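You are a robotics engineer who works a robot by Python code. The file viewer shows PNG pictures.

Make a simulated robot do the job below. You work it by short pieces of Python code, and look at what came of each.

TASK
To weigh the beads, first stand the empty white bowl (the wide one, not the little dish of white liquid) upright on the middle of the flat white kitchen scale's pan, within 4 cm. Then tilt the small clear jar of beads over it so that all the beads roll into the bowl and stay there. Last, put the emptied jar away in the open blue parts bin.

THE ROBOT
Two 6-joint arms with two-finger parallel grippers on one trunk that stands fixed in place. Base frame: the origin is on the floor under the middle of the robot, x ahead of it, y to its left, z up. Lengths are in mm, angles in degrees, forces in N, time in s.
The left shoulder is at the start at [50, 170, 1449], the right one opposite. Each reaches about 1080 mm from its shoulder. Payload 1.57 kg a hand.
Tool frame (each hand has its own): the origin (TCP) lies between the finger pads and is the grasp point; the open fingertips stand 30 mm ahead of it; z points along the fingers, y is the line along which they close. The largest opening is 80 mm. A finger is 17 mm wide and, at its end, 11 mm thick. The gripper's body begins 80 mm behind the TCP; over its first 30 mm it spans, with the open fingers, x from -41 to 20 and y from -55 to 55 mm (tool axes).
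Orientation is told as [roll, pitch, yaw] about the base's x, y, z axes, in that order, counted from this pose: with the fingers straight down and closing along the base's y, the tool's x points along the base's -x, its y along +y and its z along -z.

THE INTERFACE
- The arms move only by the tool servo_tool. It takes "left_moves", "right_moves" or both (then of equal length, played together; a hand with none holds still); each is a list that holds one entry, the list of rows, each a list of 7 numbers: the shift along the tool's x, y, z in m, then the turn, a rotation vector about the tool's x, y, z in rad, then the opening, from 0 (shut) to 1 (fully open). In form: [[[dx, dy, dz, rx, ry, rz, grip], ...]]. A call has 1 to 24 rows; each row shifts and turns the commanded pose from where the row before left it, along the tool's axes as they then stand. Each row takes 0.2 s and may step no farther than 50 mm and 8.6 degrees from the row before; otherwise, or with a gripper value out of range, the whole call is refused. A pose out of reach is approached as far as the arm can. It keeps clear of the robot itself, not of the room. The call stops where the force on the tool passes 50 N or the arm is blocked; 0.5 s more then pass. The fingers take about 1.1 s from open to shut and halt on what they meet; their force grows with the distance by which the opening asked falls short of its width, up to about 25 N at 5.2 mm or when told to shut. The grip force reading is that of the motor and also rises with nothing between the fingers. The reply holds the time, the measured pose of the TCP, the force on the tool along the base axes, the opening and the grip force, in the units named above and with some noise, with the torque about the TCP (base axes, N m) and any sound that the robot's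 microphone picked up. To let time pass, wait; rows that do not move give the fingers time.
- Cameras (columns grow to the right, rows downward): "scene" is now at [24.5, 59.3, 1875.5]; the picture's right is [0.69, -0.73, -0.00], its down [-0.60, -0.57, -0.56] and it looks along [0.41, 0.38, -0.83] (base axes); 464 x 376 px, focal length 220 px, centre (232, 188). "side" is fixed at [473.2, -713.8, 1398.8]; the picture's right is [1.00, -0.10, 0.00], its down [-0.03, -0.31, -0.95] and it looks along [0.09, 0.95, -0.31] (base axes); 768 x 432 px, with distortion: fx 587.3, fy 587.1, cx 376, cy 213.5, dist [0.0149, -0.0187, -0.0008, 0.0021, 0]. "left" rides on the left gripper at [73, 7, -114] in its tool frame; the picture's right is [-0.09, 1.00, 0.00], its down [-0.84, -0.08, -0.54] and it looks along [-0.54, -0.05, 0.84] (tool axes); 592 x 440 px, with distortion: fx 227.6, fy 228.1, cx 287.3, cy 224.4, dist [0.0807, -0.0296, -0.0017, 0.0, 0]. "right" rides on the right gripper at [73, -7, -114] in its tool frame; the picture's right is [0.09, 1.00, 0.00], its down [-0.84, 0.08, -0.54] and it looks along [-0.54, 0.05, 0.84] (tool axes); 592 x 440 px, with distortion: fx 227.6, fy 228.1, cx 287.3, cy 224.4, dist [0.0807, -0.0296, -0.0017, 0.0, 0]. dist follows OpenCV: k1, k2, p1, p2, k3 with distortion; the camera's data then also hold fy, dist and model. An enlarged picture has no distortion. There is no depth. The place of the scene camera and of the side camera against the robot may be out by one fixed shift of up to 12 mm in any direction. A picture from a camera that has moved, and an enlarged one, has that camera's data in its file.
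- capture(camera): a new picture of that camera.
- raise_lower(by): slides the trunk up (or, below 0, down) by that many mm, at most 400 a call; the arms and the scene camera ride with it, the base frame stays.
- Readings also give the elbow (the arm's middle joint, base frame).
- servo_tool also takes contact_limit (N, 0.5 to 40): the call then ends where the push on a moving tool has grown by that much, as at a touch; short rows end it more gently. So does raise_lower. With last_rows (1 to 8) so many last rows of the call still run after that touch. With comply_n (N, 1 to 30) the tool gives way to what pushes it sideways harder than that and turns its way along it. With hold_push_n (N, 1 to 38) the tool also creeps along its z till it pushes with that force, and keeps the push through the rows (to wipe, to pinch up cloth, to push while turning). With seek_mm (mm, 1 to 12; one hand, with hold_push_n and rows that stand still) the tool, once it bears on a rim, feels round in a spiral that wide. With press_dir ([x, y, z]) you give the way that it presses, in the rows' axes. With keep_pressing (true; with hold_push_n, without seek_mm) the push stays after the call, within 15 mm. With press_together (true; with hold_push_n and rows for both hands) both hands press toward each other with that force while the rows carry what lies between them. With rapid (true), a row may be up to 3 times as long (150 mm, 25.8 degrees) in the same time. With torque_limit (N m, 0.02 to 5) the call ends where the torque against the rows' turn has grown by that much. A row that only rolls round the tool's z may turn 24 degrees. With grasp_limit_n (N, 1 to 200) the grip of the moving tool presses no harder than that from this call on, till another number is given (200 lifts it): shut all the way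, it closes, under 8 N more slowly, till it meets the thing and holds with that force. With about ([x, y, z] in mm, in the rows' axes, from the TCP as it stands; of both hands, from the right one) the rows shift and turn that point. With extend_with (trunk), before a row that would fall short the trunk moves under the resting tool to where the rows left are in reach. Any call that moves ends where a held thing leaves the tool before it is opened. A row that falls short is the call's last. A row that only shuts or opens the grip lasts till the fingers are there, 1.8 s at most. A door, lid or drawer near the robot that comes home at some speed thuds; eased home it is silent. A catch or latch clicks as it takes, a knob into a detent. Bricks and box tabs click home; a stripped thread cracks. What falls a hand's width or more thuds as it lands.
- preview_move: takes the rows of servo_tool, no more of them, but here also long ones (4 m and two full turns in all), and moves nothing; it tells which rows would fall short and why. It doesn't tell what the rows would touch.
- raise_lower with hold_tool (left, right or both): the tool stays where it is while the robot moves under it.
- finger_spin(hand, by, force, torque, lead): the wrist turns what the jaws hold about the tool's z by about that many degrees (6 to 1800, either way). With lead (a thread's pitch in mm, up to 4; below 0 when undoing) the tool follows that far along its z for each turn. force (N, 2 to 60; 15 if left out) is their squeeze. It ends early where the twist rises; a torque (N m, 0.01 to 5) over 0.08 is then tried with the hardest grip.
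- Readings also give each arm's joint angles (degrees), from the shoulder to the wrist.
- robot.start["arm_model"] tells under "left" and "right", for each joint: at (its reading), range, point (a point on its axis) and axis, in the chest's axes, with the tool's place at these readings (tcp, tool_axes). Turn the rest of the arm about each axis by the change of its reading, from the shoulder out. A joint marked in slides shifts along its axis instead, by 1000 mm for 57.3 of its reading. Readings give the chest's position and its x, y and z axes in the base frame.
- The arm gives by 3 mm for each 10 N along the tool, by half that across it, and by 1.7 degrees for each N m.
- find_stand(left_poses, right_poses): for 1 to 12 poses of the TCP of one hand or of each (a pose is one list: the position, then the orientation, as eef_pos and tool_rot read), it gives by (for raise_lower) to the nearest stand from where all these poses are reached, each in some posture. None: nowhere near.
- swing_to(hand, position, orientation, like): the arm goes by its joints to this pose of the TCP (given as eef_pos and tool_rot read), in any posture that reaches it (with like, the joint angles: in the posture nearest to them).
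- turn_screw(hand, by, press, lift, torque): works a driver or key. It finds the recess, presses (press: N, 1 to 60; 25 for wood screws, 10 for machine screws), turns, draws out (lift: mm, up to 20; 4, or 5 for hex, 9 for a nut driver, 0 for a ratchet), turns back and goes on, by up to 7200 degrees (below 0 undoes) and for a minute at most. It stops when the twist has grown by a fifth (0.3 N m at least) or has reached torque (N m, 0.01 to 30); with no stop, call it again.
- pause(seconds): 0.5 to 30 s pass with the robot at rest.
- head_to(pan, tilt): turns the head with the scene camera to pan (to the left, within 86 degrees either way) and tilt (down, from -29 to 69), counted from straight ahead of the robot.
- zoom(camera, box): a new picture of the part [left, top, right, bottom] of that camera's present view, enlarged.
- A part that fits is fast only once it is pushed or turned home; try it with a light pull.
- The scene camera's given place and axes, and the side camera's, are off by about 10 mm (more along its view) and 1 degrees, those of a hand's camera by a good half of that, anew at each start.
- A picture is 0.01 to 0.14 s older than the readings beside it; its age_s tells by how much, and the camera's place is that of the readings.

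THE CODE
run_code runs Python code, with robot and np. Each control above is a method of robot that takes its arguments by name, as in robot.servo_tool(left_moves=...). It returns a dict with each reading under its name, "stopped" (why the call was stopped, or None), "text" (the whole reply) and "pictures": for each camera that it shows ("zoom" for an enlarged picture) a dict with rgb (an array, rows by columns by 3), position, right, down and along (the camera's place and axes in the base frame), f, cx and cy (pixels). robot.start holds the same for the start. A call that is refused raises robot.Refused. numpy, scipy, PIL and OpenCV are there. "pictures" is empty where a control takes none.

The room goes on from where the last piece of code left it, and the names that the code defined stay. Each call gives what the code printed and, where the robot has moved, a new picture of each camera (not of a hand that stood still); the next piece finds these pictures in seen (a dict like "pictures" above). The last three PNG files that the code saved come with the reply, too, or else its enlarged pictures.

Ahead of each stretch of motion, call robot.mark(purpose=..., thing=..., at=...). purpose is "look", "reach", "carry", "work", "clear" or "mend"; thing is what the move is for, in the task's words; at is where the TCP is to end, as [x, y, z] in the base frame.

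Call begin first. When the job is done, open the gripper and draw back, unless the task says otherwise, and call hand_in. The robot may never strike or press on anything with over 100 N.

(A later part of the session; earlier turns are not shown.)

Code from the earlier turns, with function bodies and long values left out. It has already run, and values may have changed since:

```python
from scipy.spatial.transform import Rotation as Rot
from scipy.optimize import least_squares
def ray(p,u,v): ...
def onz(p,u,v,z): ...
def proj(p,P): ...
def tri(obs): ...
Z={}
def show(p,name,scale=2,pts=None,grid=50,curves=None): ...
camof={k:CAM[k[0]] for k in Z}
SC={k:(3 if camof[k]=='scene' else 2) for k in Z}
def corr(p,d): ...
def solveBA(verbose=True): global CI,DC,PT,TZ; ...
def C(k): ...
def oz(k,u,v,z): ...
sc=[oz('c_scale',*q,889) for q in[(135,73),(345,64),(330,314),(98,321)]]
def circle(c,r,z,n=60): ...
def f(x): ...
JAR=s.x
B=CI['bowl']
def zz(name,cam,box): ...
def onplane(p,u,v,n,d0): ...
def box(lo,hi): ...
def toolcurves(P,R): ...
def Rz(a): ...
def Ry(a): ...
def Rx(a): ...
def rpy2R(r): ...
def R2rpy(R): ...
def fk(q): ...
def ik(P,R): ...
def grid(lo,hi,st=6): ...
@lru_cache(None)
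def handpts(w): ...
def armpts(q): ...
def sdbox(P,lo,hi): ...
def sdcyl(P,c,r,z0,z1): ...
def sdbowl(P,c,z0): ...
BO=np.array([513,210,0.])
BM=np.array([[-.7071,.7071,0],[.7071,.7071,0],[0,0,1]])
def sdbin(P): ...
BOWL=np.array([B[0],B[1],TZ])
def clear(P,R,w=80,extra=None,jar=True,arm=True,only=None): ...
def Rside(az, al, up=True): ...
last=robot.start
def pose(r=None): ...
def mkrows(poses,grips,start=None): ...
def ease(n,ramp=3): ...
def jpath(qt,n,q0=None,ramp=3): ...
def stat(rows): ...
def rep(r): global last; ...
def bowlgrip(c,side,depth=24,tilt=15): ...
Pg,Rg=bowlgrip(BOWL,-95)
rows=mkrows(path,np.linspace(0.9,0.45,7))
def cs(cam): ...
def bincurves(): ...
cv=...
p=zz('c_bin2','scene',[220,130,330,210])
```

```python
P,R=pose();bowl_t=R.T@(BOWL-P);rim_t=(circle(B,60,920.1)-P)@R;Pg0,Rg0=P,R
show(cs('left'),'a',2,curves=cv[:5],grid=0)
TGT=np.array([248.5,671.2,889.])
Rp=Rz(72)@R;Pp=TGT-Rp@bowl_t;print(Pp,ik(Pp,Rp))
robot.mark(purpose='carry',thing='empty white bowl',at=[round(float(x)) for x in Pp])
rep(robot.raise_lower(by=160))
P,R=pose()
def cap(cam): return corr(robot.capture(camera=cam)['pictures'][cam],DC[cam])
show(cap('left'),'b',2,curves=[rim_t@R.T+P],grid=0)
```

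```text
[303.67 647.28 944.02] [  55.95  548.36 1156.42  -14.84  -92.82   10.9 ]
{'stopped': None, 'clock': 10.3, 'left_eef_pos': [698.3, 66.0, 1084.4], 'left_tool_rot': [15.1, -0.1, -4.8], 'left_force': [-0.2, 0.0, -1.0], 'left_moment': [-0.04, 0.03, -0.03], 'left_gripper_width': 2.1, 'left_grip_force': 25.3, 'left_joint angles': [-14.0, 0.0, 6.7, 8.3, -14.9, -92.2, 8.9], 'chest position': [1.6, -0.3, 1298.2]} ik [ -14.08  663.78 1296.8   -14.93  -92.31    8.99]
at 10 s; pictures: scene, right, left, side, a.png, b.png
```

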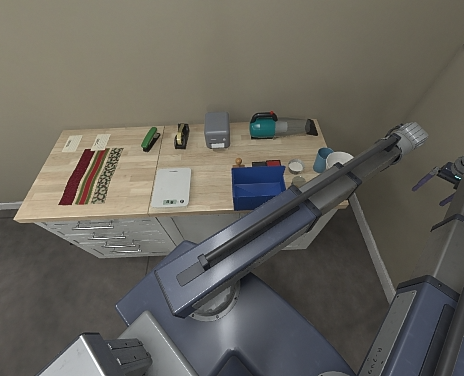

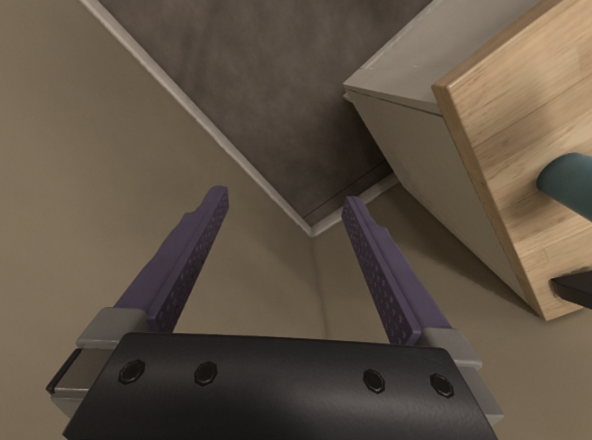

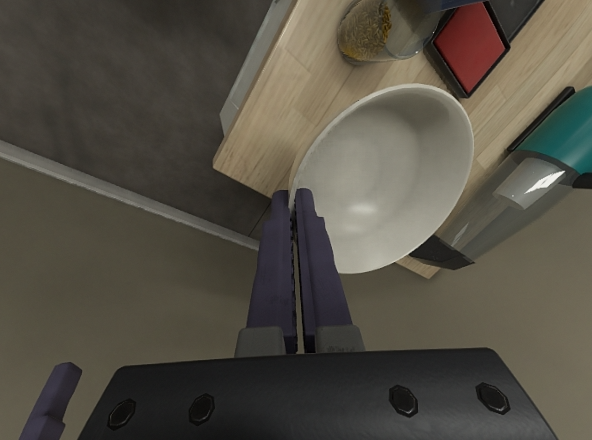

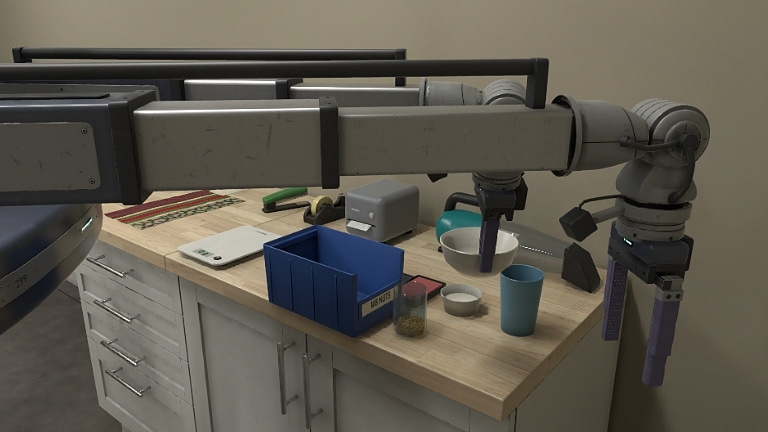

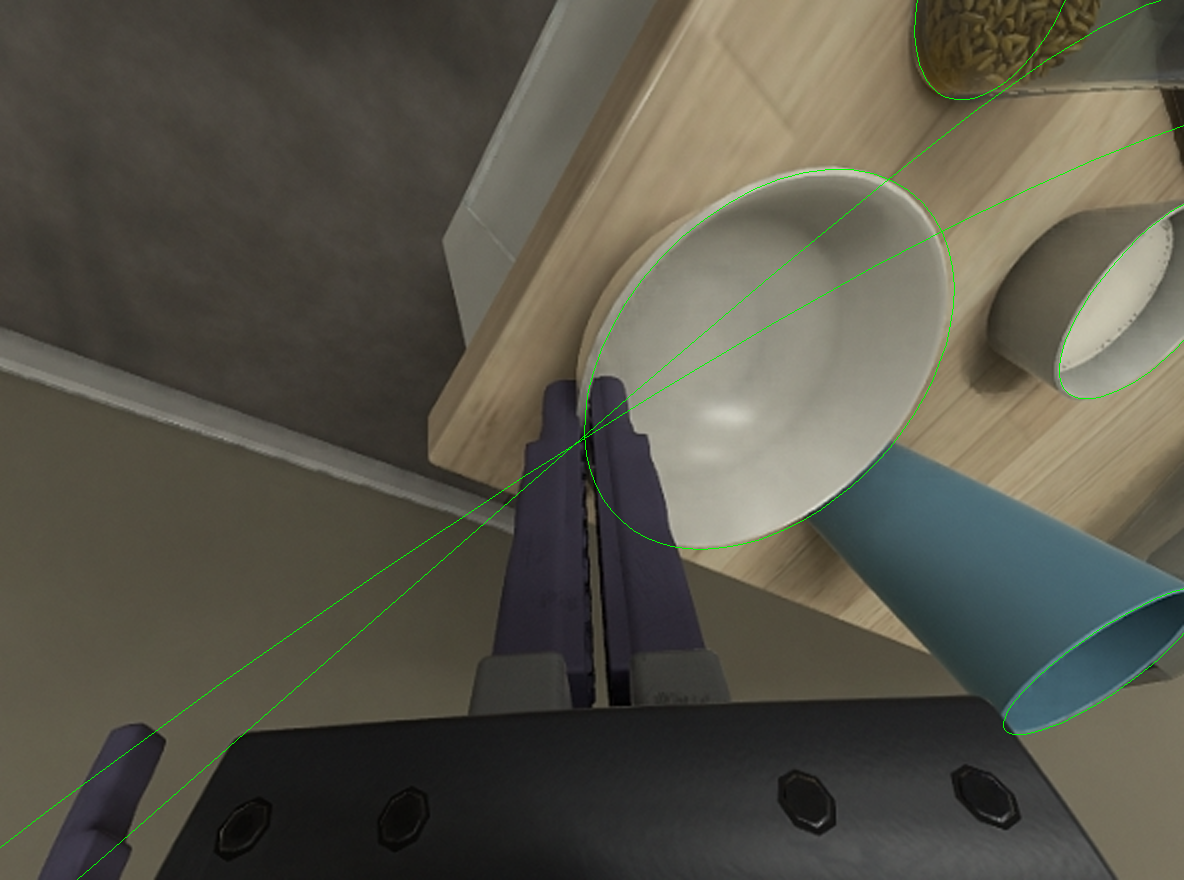

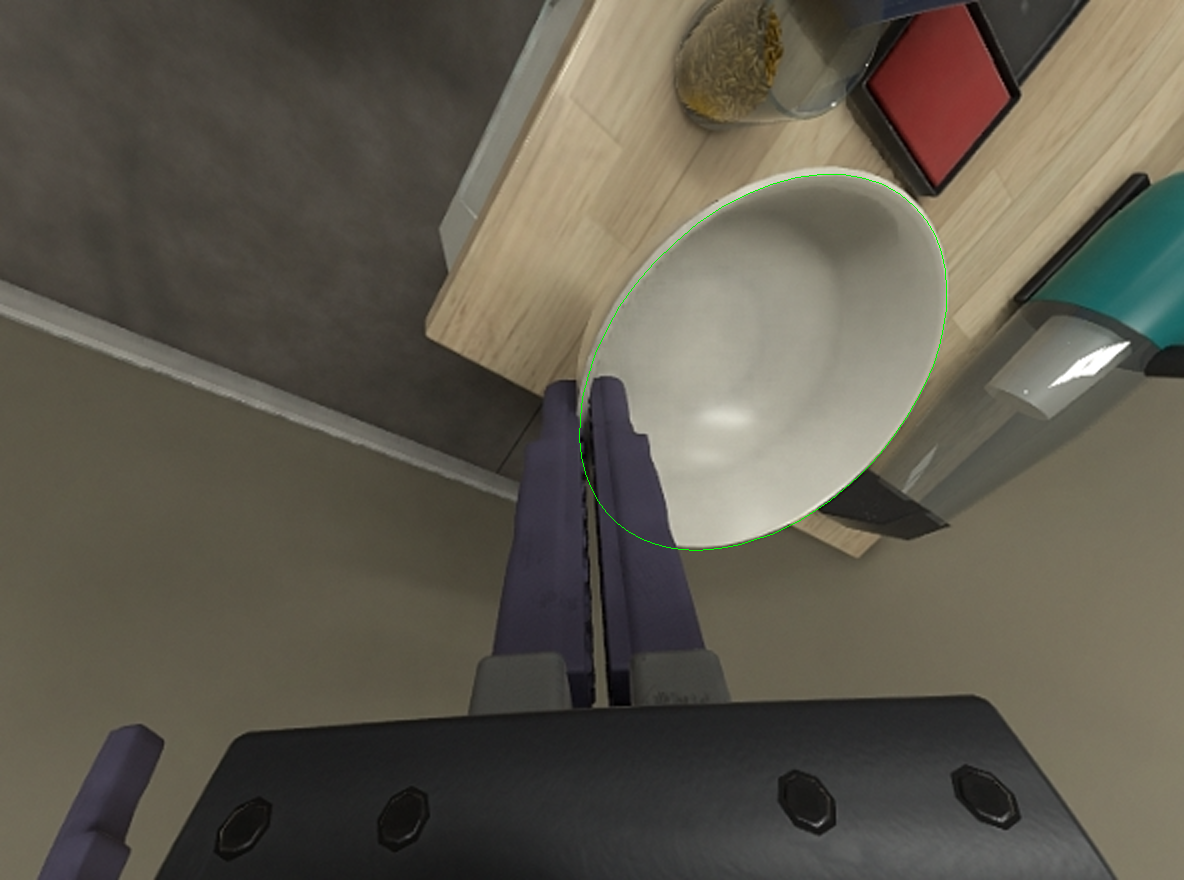

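```python
def wpath(Pt,Rt,n,ramp=3,start=None,via=None):
    # wrist centre on a line (or a Bezier curve) at its present height; wrist turn blended
    P,R=start or pose();W0=P-220*R[:,2];W1=np.array(Pt)-220*Rt[:,2];W1[2]=W0[2];rv=Rot.from_matrix(Rt@R.T).as_rotvec();out=[]
    Wm=(W0+W1)/2 if via is None else np.array([via[0],via[1],W0[2]])
    for s in ease(n,ramp):
        Rs=Rot.from_rotvec(rv*s).as_matrix()@R;W=(1-s)**2*W0+2*s*(1-s)*Wm+s*s*W1;out.append((W+220*Rs[:,2],Rs))
    return out
path=wpath(Pp,Rp,20,4);rows=mkrows(path,0);print(stat(rows),min(ik(*p)[1] for p in path))
pv=robot.preview_move(left_moves=[rows])['text'];print(pv)
if 'every row' in pv:
    rep(robot.servo_tool(left_moves=[rows]))
    if last['stopped'] is None:
        rep(robot.raise_lower(by=float(Pp[2]+10-pose()[0][2])))
        P,R=pose();print('bowl base',P+R@bowl_t)
```

```text
(20, np.float64(45.8), np.float64(4.5)) 487.5444419774148
every row is in reach
{'stopped': 'stopped in row 15 (left hand): the held thing left the tool; the commanded pose is now the measured one', 'clock': 13.5, 'left_eef_pos': [393.0, 519.9, 1084.4], 'left_tool_rot': [14.8, 0.1, 50.2], 'left_force': [-0.7, -0.1, 0.4], 'left_moment': [0.01, 0.0, -0.03], 'left_gripper_width': 0.1, 'left_grip_force': 18.6, 'left_joint angles': [39.1, 0.0, 2.0, 3.5, -14.5, -92.9, 10.7], 'chest position': [0.8, 1.7, 1298.1]} ik [  39.03  498.33 1297.1   -14.51  -92.93   10.78]
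  > left joints allow a turn about the tool's z of: [180.0, -160.0]
  > heard: thud
  > stopped in row 15 (left hand): the held thing left the tool; the commanded pose is now the measured one
at 14 s; pictures: scene, left, side
```

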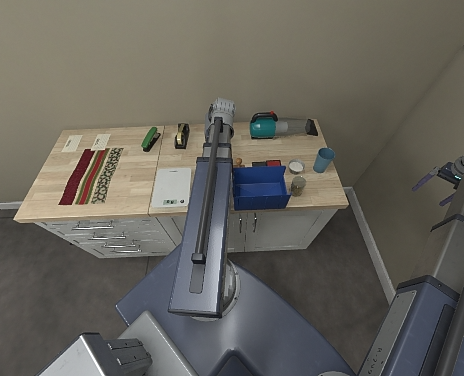

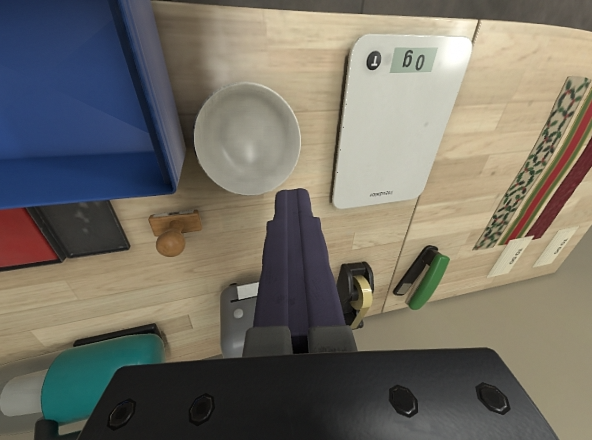

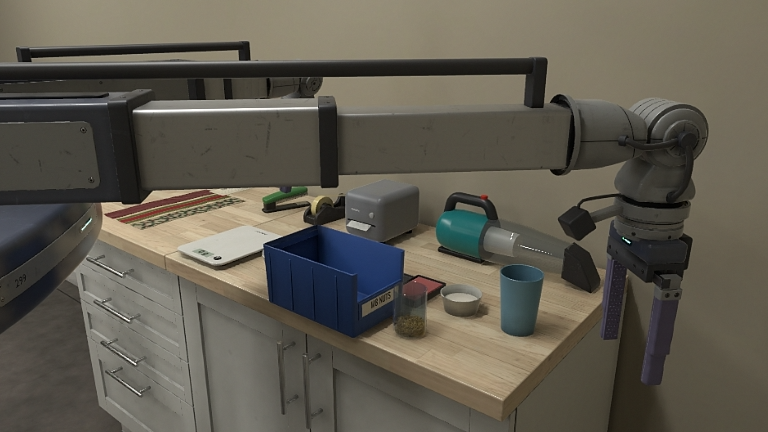

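```python
Z['left2']=seen['left'];camof['left2']='left';SC['left2']=2
show(cs('left'),'a',2,curves=[np.array(sc+sc[:1]),np.array([[231,60,994.6],[231,144.5,994.6],[130,144.5,994.6]])@BM+BO],grid=0)
show(zz('l_bowl2','left',[160,65,345,215]),'b',2)
show(zz('c_bin3','scene',[220,130,330,215]),'c',3,curves=cv[:2]+cv[3:],grid=0)
```

```text
at 14 s; pictures: a.png, b.png, c.png
```

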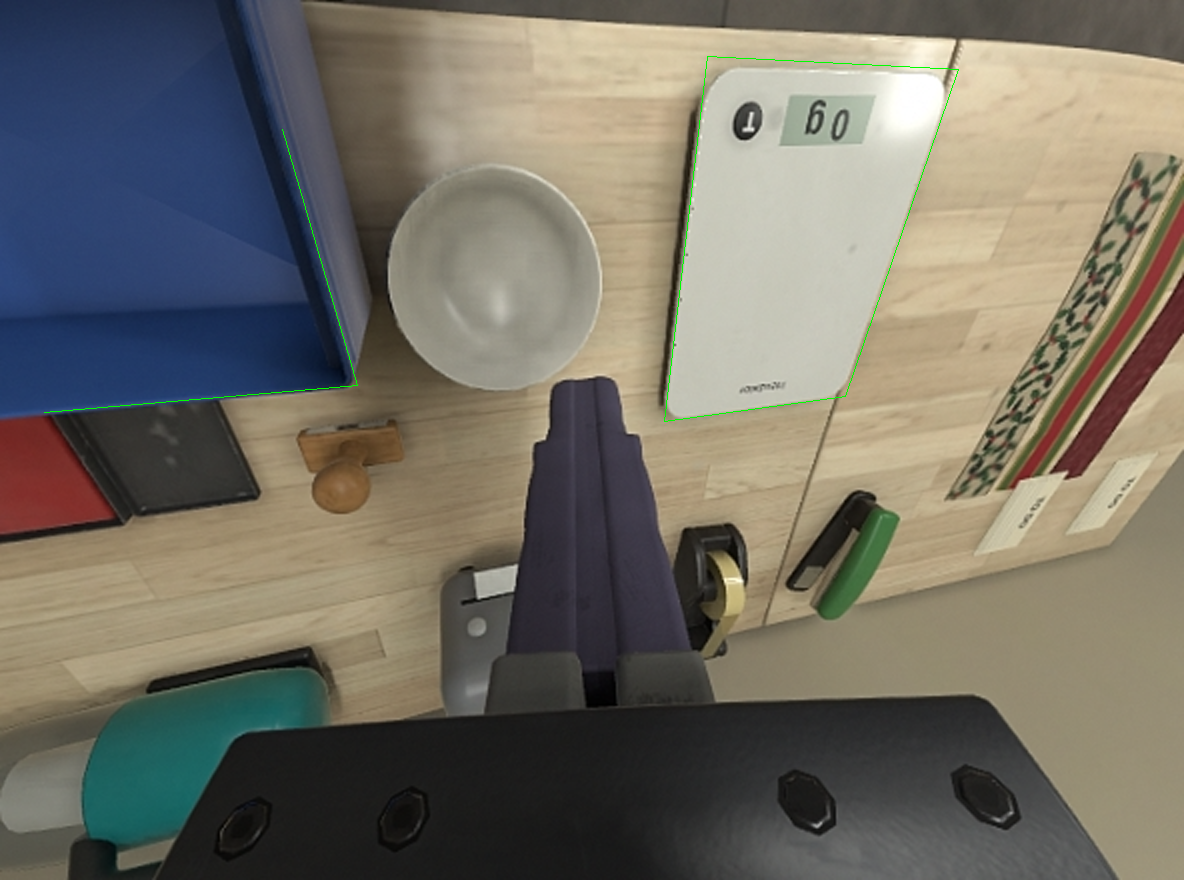

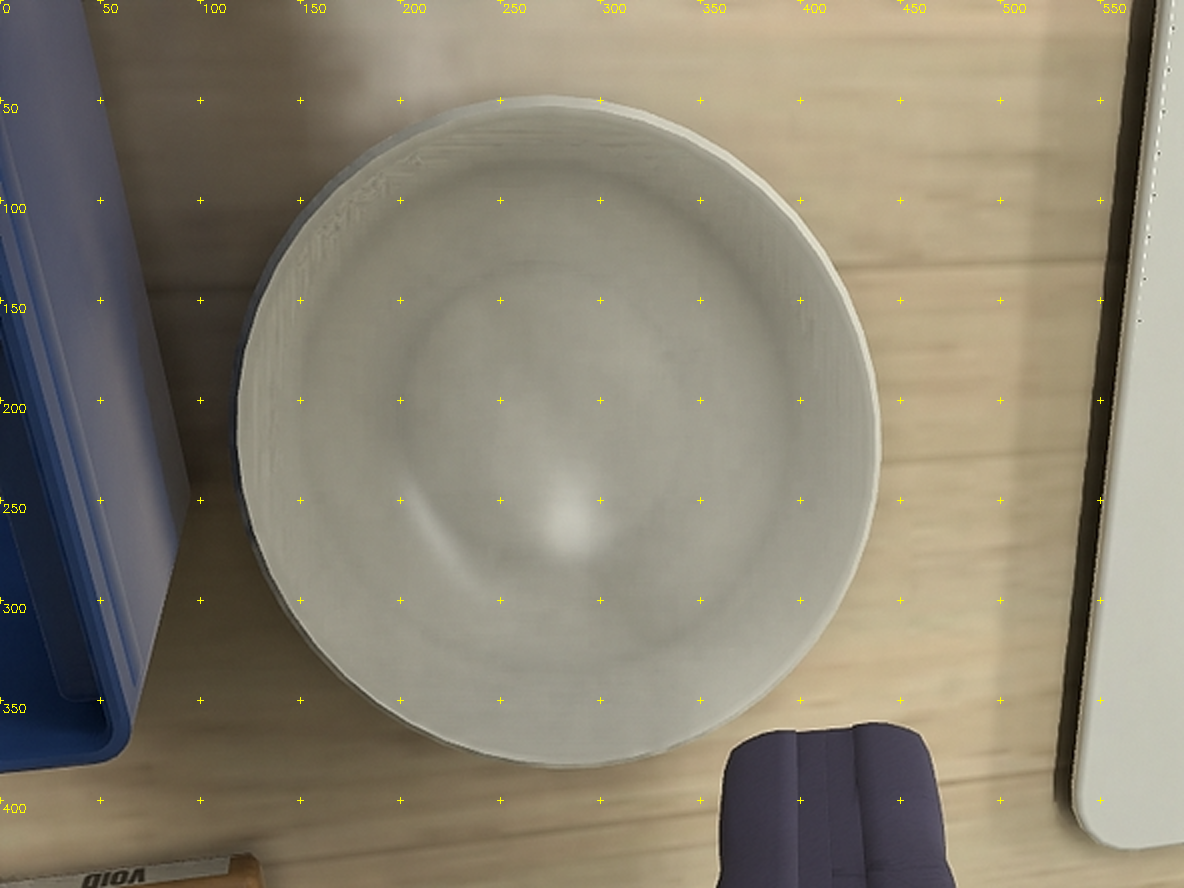

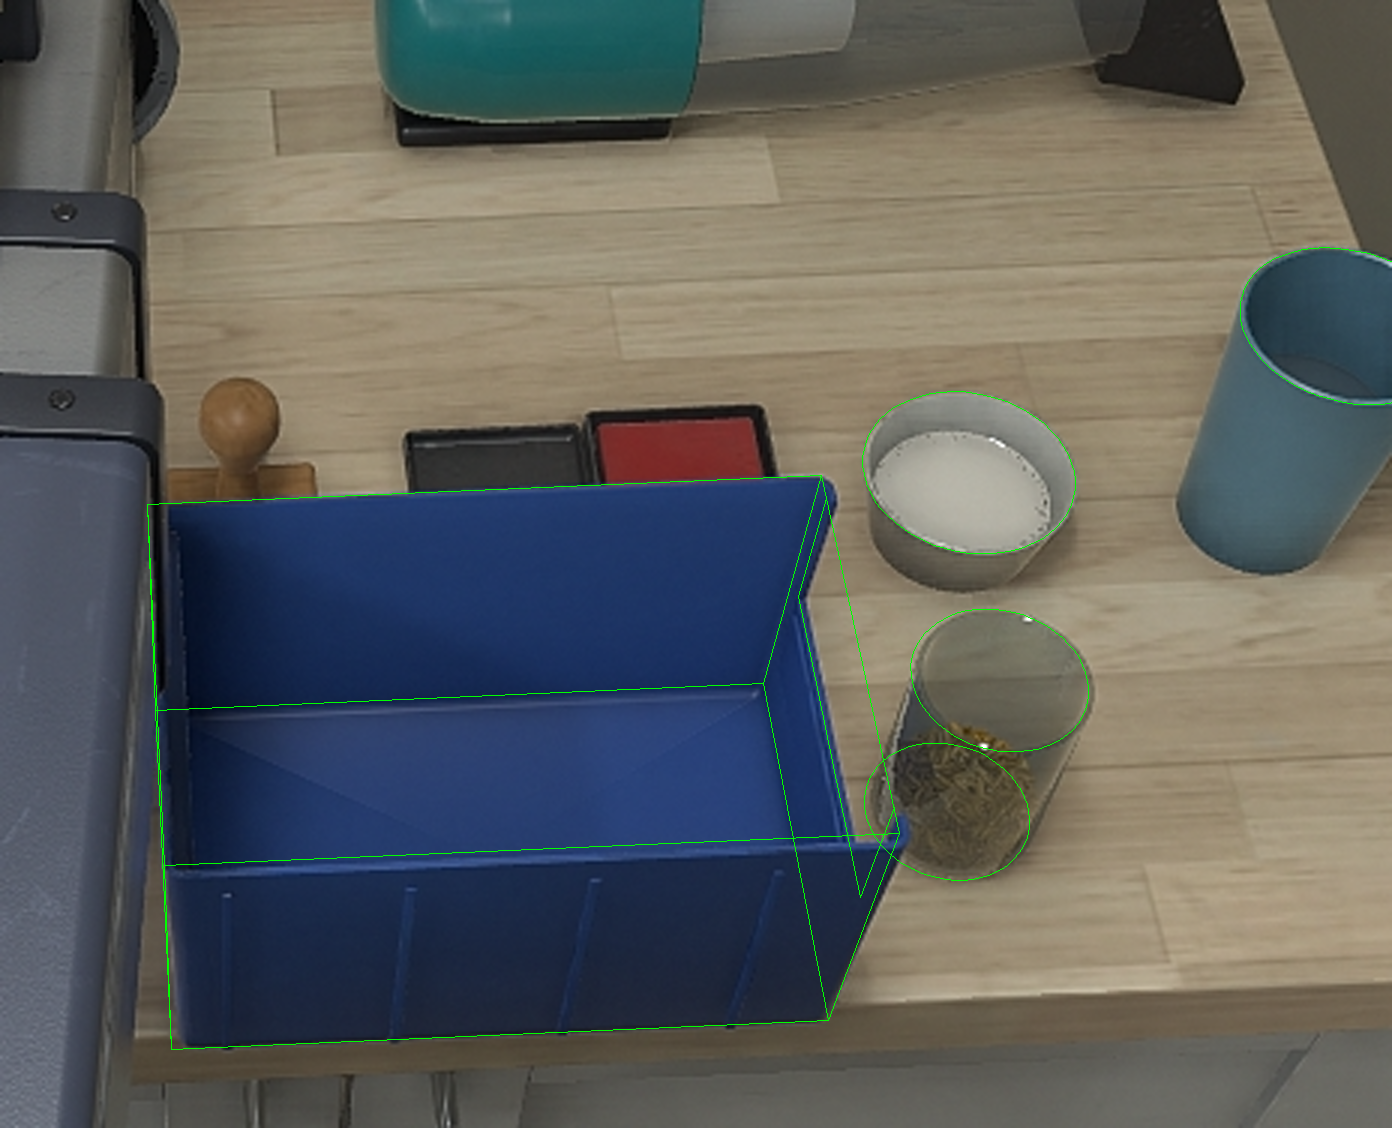

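```python
def fitcirc(k,L,z):
    Q=np.array([oz(k,*q,z) for q in L])[:,:2]
    s=least_squares(lambda x:np.linalg.norm(Q-x[:2],axis=1)-x[2],[*Q.mean(0),50]);return s.x,np.abs(s.fun).max().round(2)
L=[(550,95),(700,131),(820,240),(882,425),(845,605),(730,727),(570,769),(400,725),(285,615),(231,430),(270,255),(390,135)]
B2,e=fitcirc('l_bowl2',L,920.1);print(B2,e,BM@(np.r_[B2[:2],0]-BO))
print('scale marks now',oz('left2',747,121,890.8),PT['btn'],oz('left2',851,248,888.5),PT['spot'],oz('left2',875,96,889),PT['disp1'])
def sdbin(P):
    Q=(P-BO)@BM.T
    return np.min([sdbox(Q,*b) for b in[([-4,-4,870],[231,2,995]),([-4,140.5,870],[231,146,995]),([220,-4,870],[232,145,995]),([-6,-4,870],[2,145,939]),([-4,-4,870],[2,8,995]),([-4,133.5,870],[2,145,995])]],0)
BOWL=np.array([B2[0],B2[1],TZ])
Pg,Rg=bowlgrip(BOWL,138,depth=26.5);Rg=Rg@Rz(180);print(Pg,R2rpy(Rg),ik(Pg,Rg))
for dz in(0,10,20,30,60,120):print(dz,clear(Pg+[0,0,dz],Rg,36))
path=wpath(Pg,Rg,7,2);rows=mkrows(path,[0.15,0.3,0.45,0.45,0.45,0.45,0.45]);print(stat(rows),min(min(clear(*p,36).values()) for p in path))
print(robot.preview_move(left_moves=[rows])['text'])
```

```text
[390.23 513.97  60.2 ] 0.44 [301.75 128.13   0.  ]
scale marks now [224.69 568.11 890.8 ] [222.38 568.92 890.78] [204.31 691.99 888.5 ] [202.41 694.2  888.52] [156.27 620.24 889.  ] [154.27 620.68 888.98]
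[346.09 553.72 923.46] [-15.   0.  48.] [  58.87  492.29 1135.97   14.74  -92.8   -10.51]
0 {'bin': 92.9, 'table': 16.6, 'cup': 498.7, 'dish': 378.0, 'bowl': 14.9, 'back': 168.9, 'scale': 44.1, 'jar': 354.3}
10 {'bin': 92.9, 'table': 26.6, 'cup': 498.7, 'dish': 378.1, 'bowl': 13.6, 'back': 168.9, 'scale': 46.8, 'jar': 354.3}
20 {'bin': 92.9, 'table': 36.6, 'cup': 498.7, 'dish': 378.4, 'bowl': 11.0, 'back': 168.9, 'scale': 49.6, 'jar': 354.3}
30 {'bin': 92.9, 'table': 46.6, 'cup': 498.7, 'dish': 379.0, 'bowl': 9.1, 'back': 169.0, 'scale': 54.1, 'jar': 354.3}
60 {'bin': 92.9, 'table': 76.6, 'cup': 498.7, 'dish': 382.3, 'bowl': 31.2, 'back': 172.9, 'scale': 74.2, 'jar': 354.4}
120 {'bin': 96.7, 'table': 136.6, 'cup': 500.5, 'dish': 395.7, 'bowl': 89.1, 'back': 191.0, 'scale': 126.7, 'jar': 360.7}
(7, np.float64(11.7), np.float64(6.0)) 74.3
every row is in reach
at 14 s; pictures: scene, side
```

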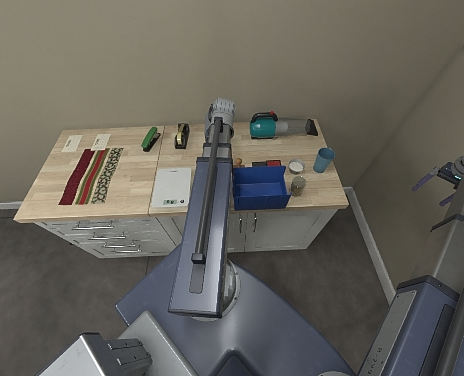

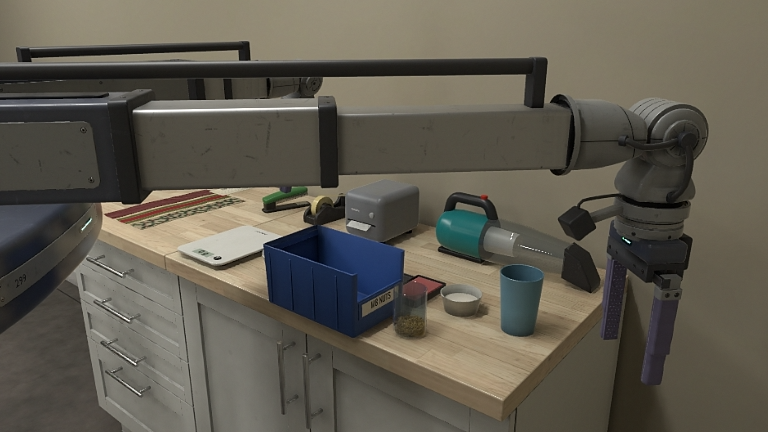

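```python
robot.mark(purpose='mend',thing='empty white bowl',at=[round(float(x)) for x in Pg])
rep(robot.servo_tool(left_moves=[rows]))
if last['stopped'] is None and np.linalg.norm(pose()[0][:2]-Pg[:2])<3:
    rep(robot.raise_lower(by=float(Pg[2]-pose()[0][2])))
    if last['stopped'] is None:
        rep(robot.servo_tool(left_moves=[[[0,0,0,0,0,0,0]]]))
        show(cap('left'),'a',2,curves=[circle(BOWL,60,920.1)],grid=0)
```

```text
{'stopped': None, 'clock': 16.0, 'left_eef_pos': [345.6, 553.5, 1085.8], 'left_tool_rot': [-15.1, 0.0, 48.2], 'left_force': [0.5, 1.0, 0.3], 'left_moment': [-0.01, 0.02, 0.01], 'left_gripper_width': 35.8, 'left_grip_force': 0.0, 'left_joint angles': [59.0, 0.0, 1.9, 3.3, 14.8, -92.8, -10.5], 'chest position': [0.9, 1.4, 1298.1]} ik [  58.96  491.73 1298.2    14.85  -92.79  -10.39]
  > left joints allow a turn about the tool's z of: [160.0, -180.0]
{'stopped': None, 'clock': 18.4, 'left_eef_pos': [346.1, 552.3, 922.9], 'left_tool_rot': [-15.0, 0.0, 48.2], 'left_force': [-0.8, -0.8, 0.3], 'left_moment': [0.02, -0.01, 0.0], 'left_gripper_width': 35.8, 'left_grip_force': 0.0, 'left_joint angles': [59.0, 0.0, 1.9, 3.3, 14.8, -92.8, -10.5], 'chest position': [-0.2, 0.5, 1135.8]} ik [  58.79  490.89 1135.4    14.76  -92.73  -10.24]
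{'stopped': None, 'clock': 19.6, 'left_eef_pos': [345.9, 552.6, 922.9], 'left_tool_rot': [-15.1, 0.1, 48.2], 'left_force': [0.5, 0.2, 1.7], 'left_moment': [0.0, -0.01, 0.02], 'left_gripper_width': 4.1, 'left_grip_force': 25.3, 'left_joint angles': [59.0, 0.0, 1.9, 3.3, 14.8, -92.9, -10.5], 'chest position': [-0.2, 0.5, 1135.7]} ik [  58.86  491.47 1135.3    14.83  -92.86  -10.28]
  > left joints allow a turn about the tool's z of: [160.0, -180.0]
at 20 s; pictures: scene, right, left, side, a.png
```

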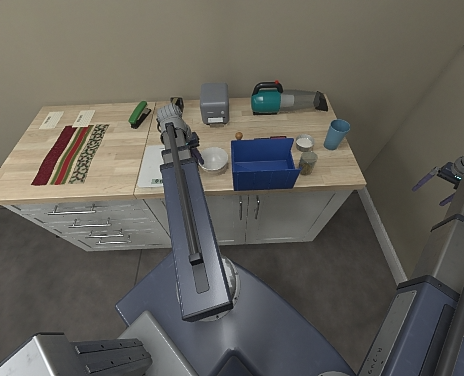

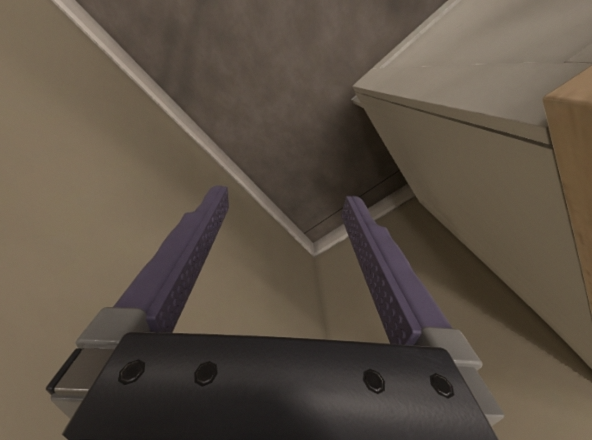

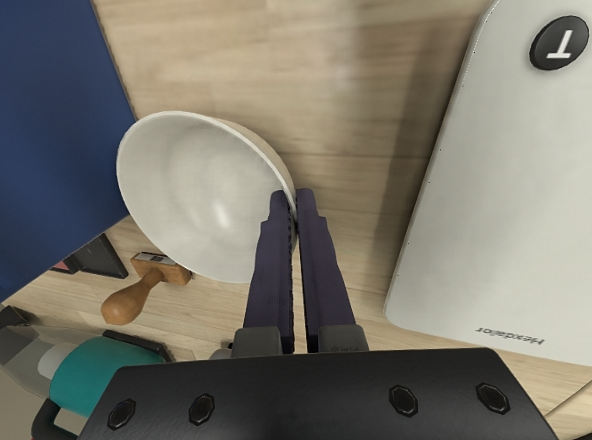

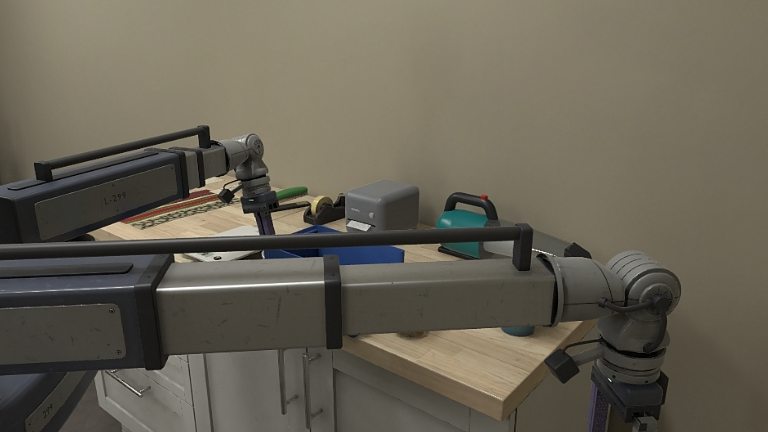

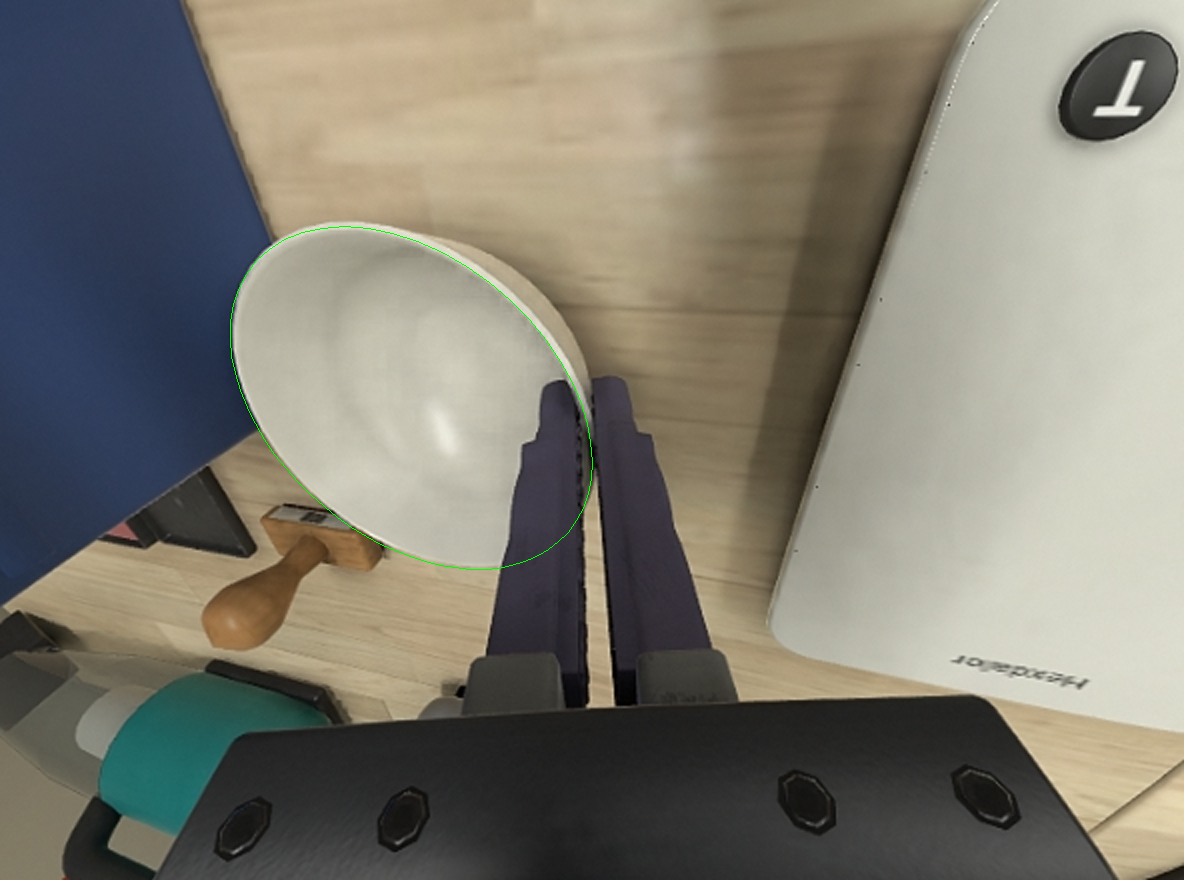

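```python
P,R=pose();bowl_t=R.T@(BOWL-P);rim_t=(circle(BOWL,60,920.1)-P)@R
TGT=np.array([249.5,670.5,889.])
Rp=Rz(15)@R;Pp=TGT-Rp@bowl_t;print(Pp,ik(Pp,Rp))
robot.mark(purpose='carry',thing='empty white bowl',at=[round(float(x)) for x in Pp])
rep(robot.raise_lower(by=34))
if last['stopped'] is None and last['left_gripper_width']>1:
    path=wpath(Pp,Rp,10,3);rows=mkrows(path,0);print(stat(rows))
    rep(robot.servo_tool(left_moves=[rows]))
P,R=pose();print('bowl base',P+R@bowl_t)
show(cap('left'),'a',2,curves=[rim_t@R.T+P],grid=0)
```

```text
[196.68 696.34 941.52] [  80.1   560.46 1153.92   14.45  -94.43  -16.32]
{'stopped': None, 'clock': 20.7, 'left_eef_pos': [346.1, 553.3, 956.0], 'left_tool_rot': [-15.0, 0.0, 48.2], 'left_force': [0.1, 0.9, -0.6], 'left_moment': [0.02, 0.03, -0.01], 'left_gripper_width': 3.8, 'left_grip_force': 25.0, 'left_joint angles': [58.9, 0.0, 1.9, 3.3, 14.7, -92.8, -10.4], 'chest position': [-0.1, 1.5, 1170.2]} ik [  58.85  491.74 1168.5    14.75  -92.74  -10.3 ]
(10, np.float64(29.7), np.float64(2.1))
{'stopped': None, 'clock': 23.2, 'left_eef_pos': [196.4, 697.9, 956.2], 'left_tool_rot': [-15.3, 0.2, 62.8], 'left_force': [-1.1, -0.3, -1.0], 'left_moment': [0.03, 0.01, -0.01], 'left_gripper_width': 3.8, 'left_grip_force': 24.8, 'left_joint angles': [80.2, 0.0, 3.9, 5.3, 14.5, -94.7, -16.9], 'chest position': [-0.3, 1.7, 1170.3]} ik [  80.2   562.91 1168.4    14.57  -94.71  -16.77]
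  > left joints allow a turn about the tool's z of: [150.0, -180.0]
bowl base [249.16 671.53 903.89]
at 23 s; pictures: scene, right, left, side, a.png
```

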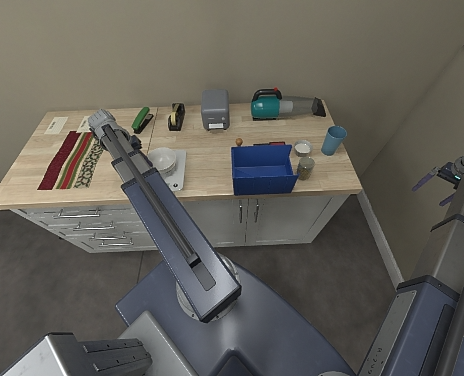

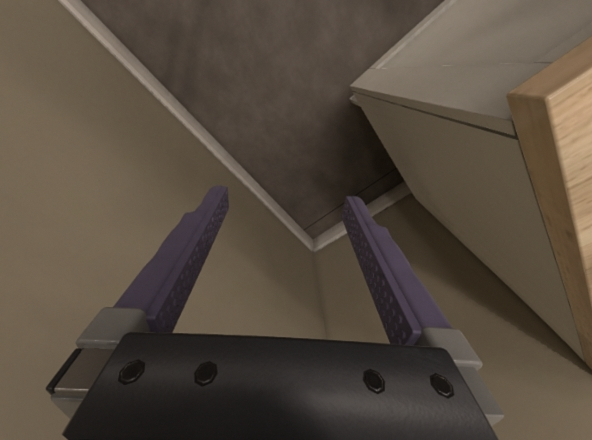

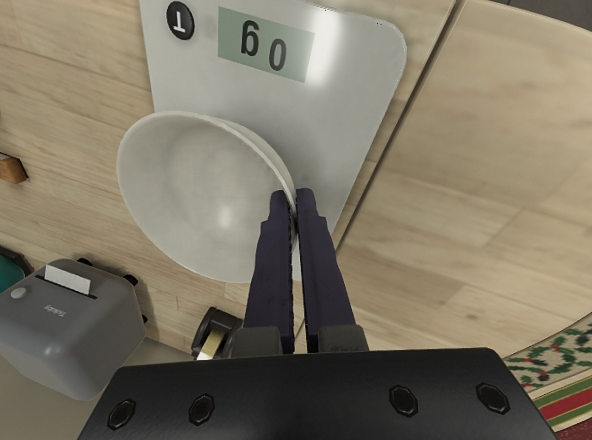

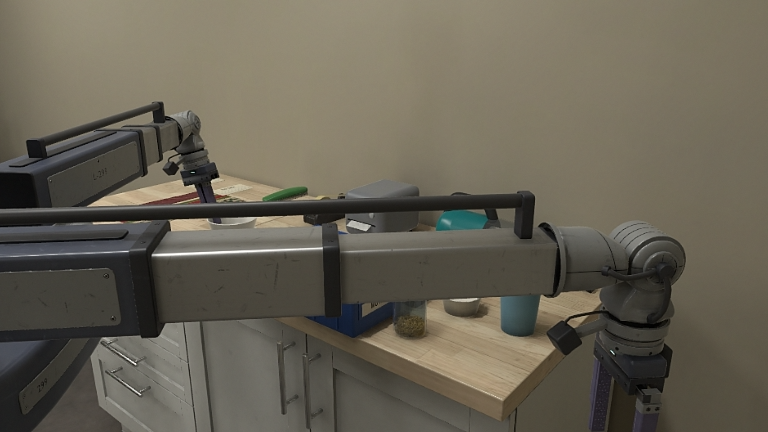

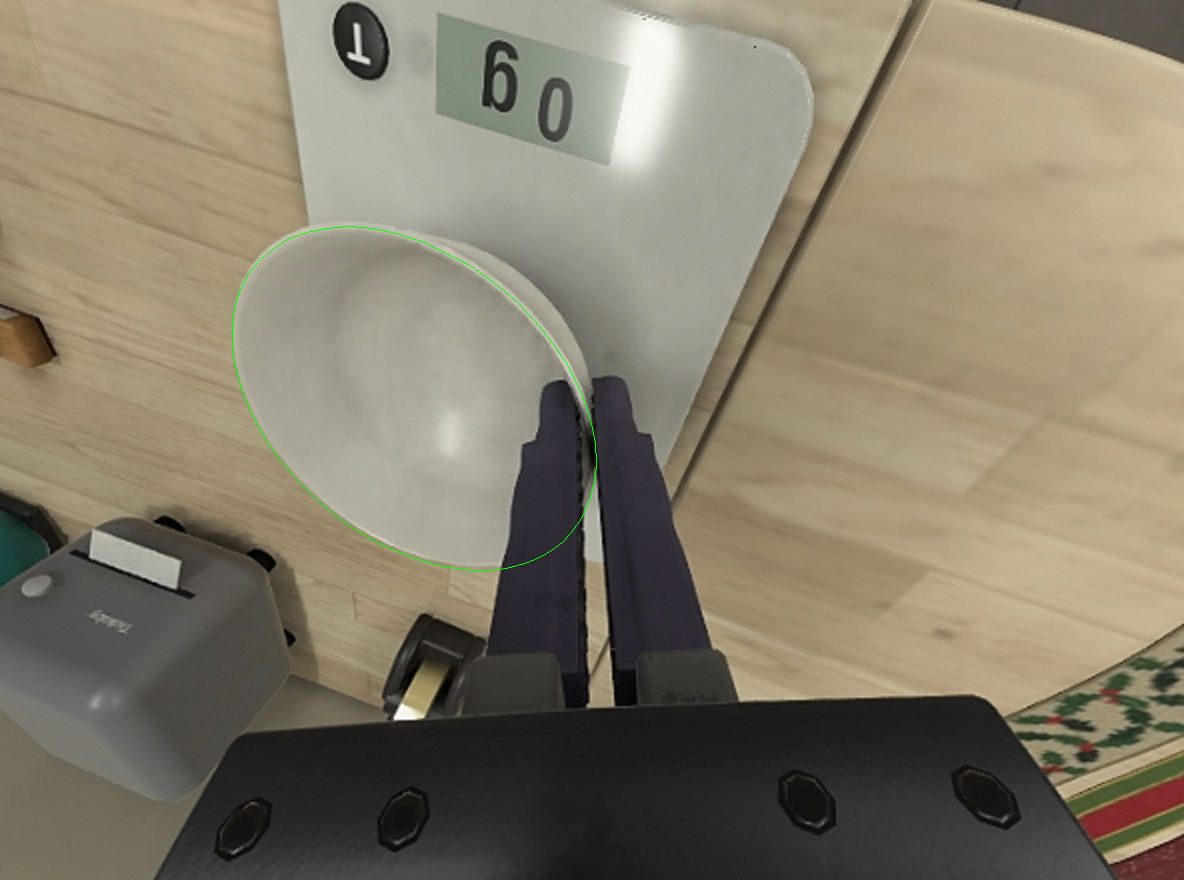

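```python
rep(robot.raise_lower(by=-16,contact_limit=3))
P,R=pose();print('bowl base',P+R@bowl_t)
```

```text
{'stopped': 'the force on the tool changed by as much as was asked; the commanded pose is now the measured one', 'clock': 25.2, 'left_eef_pos': [196.0, 696.7, 941.1], 'left_tool_rot': [-15.2, 0.3, 63.3], 'left_force': [0.3, -0.5, 1.1], 'left_moment': [0.0, -0.03, 0.0], 'left_gripper_width': 3.8, 'left_grip_force': 25.0, 'left_joint angles': [80.2, 0.0, 3.9, 5.3, 14.5, -94.6, -16.4], 'chest position': [-0.5, 1.4, 1153.9]} ik [  80.19  561.42 1153.4    14.49  -94.65  -16.26]
  > stopped: the force on the tool changed by as much as was asked; the commanded pose is now the measured one
bowl base [248.87 670.75 888.68]
at 25 s; pictures: scene, right, left, side
```

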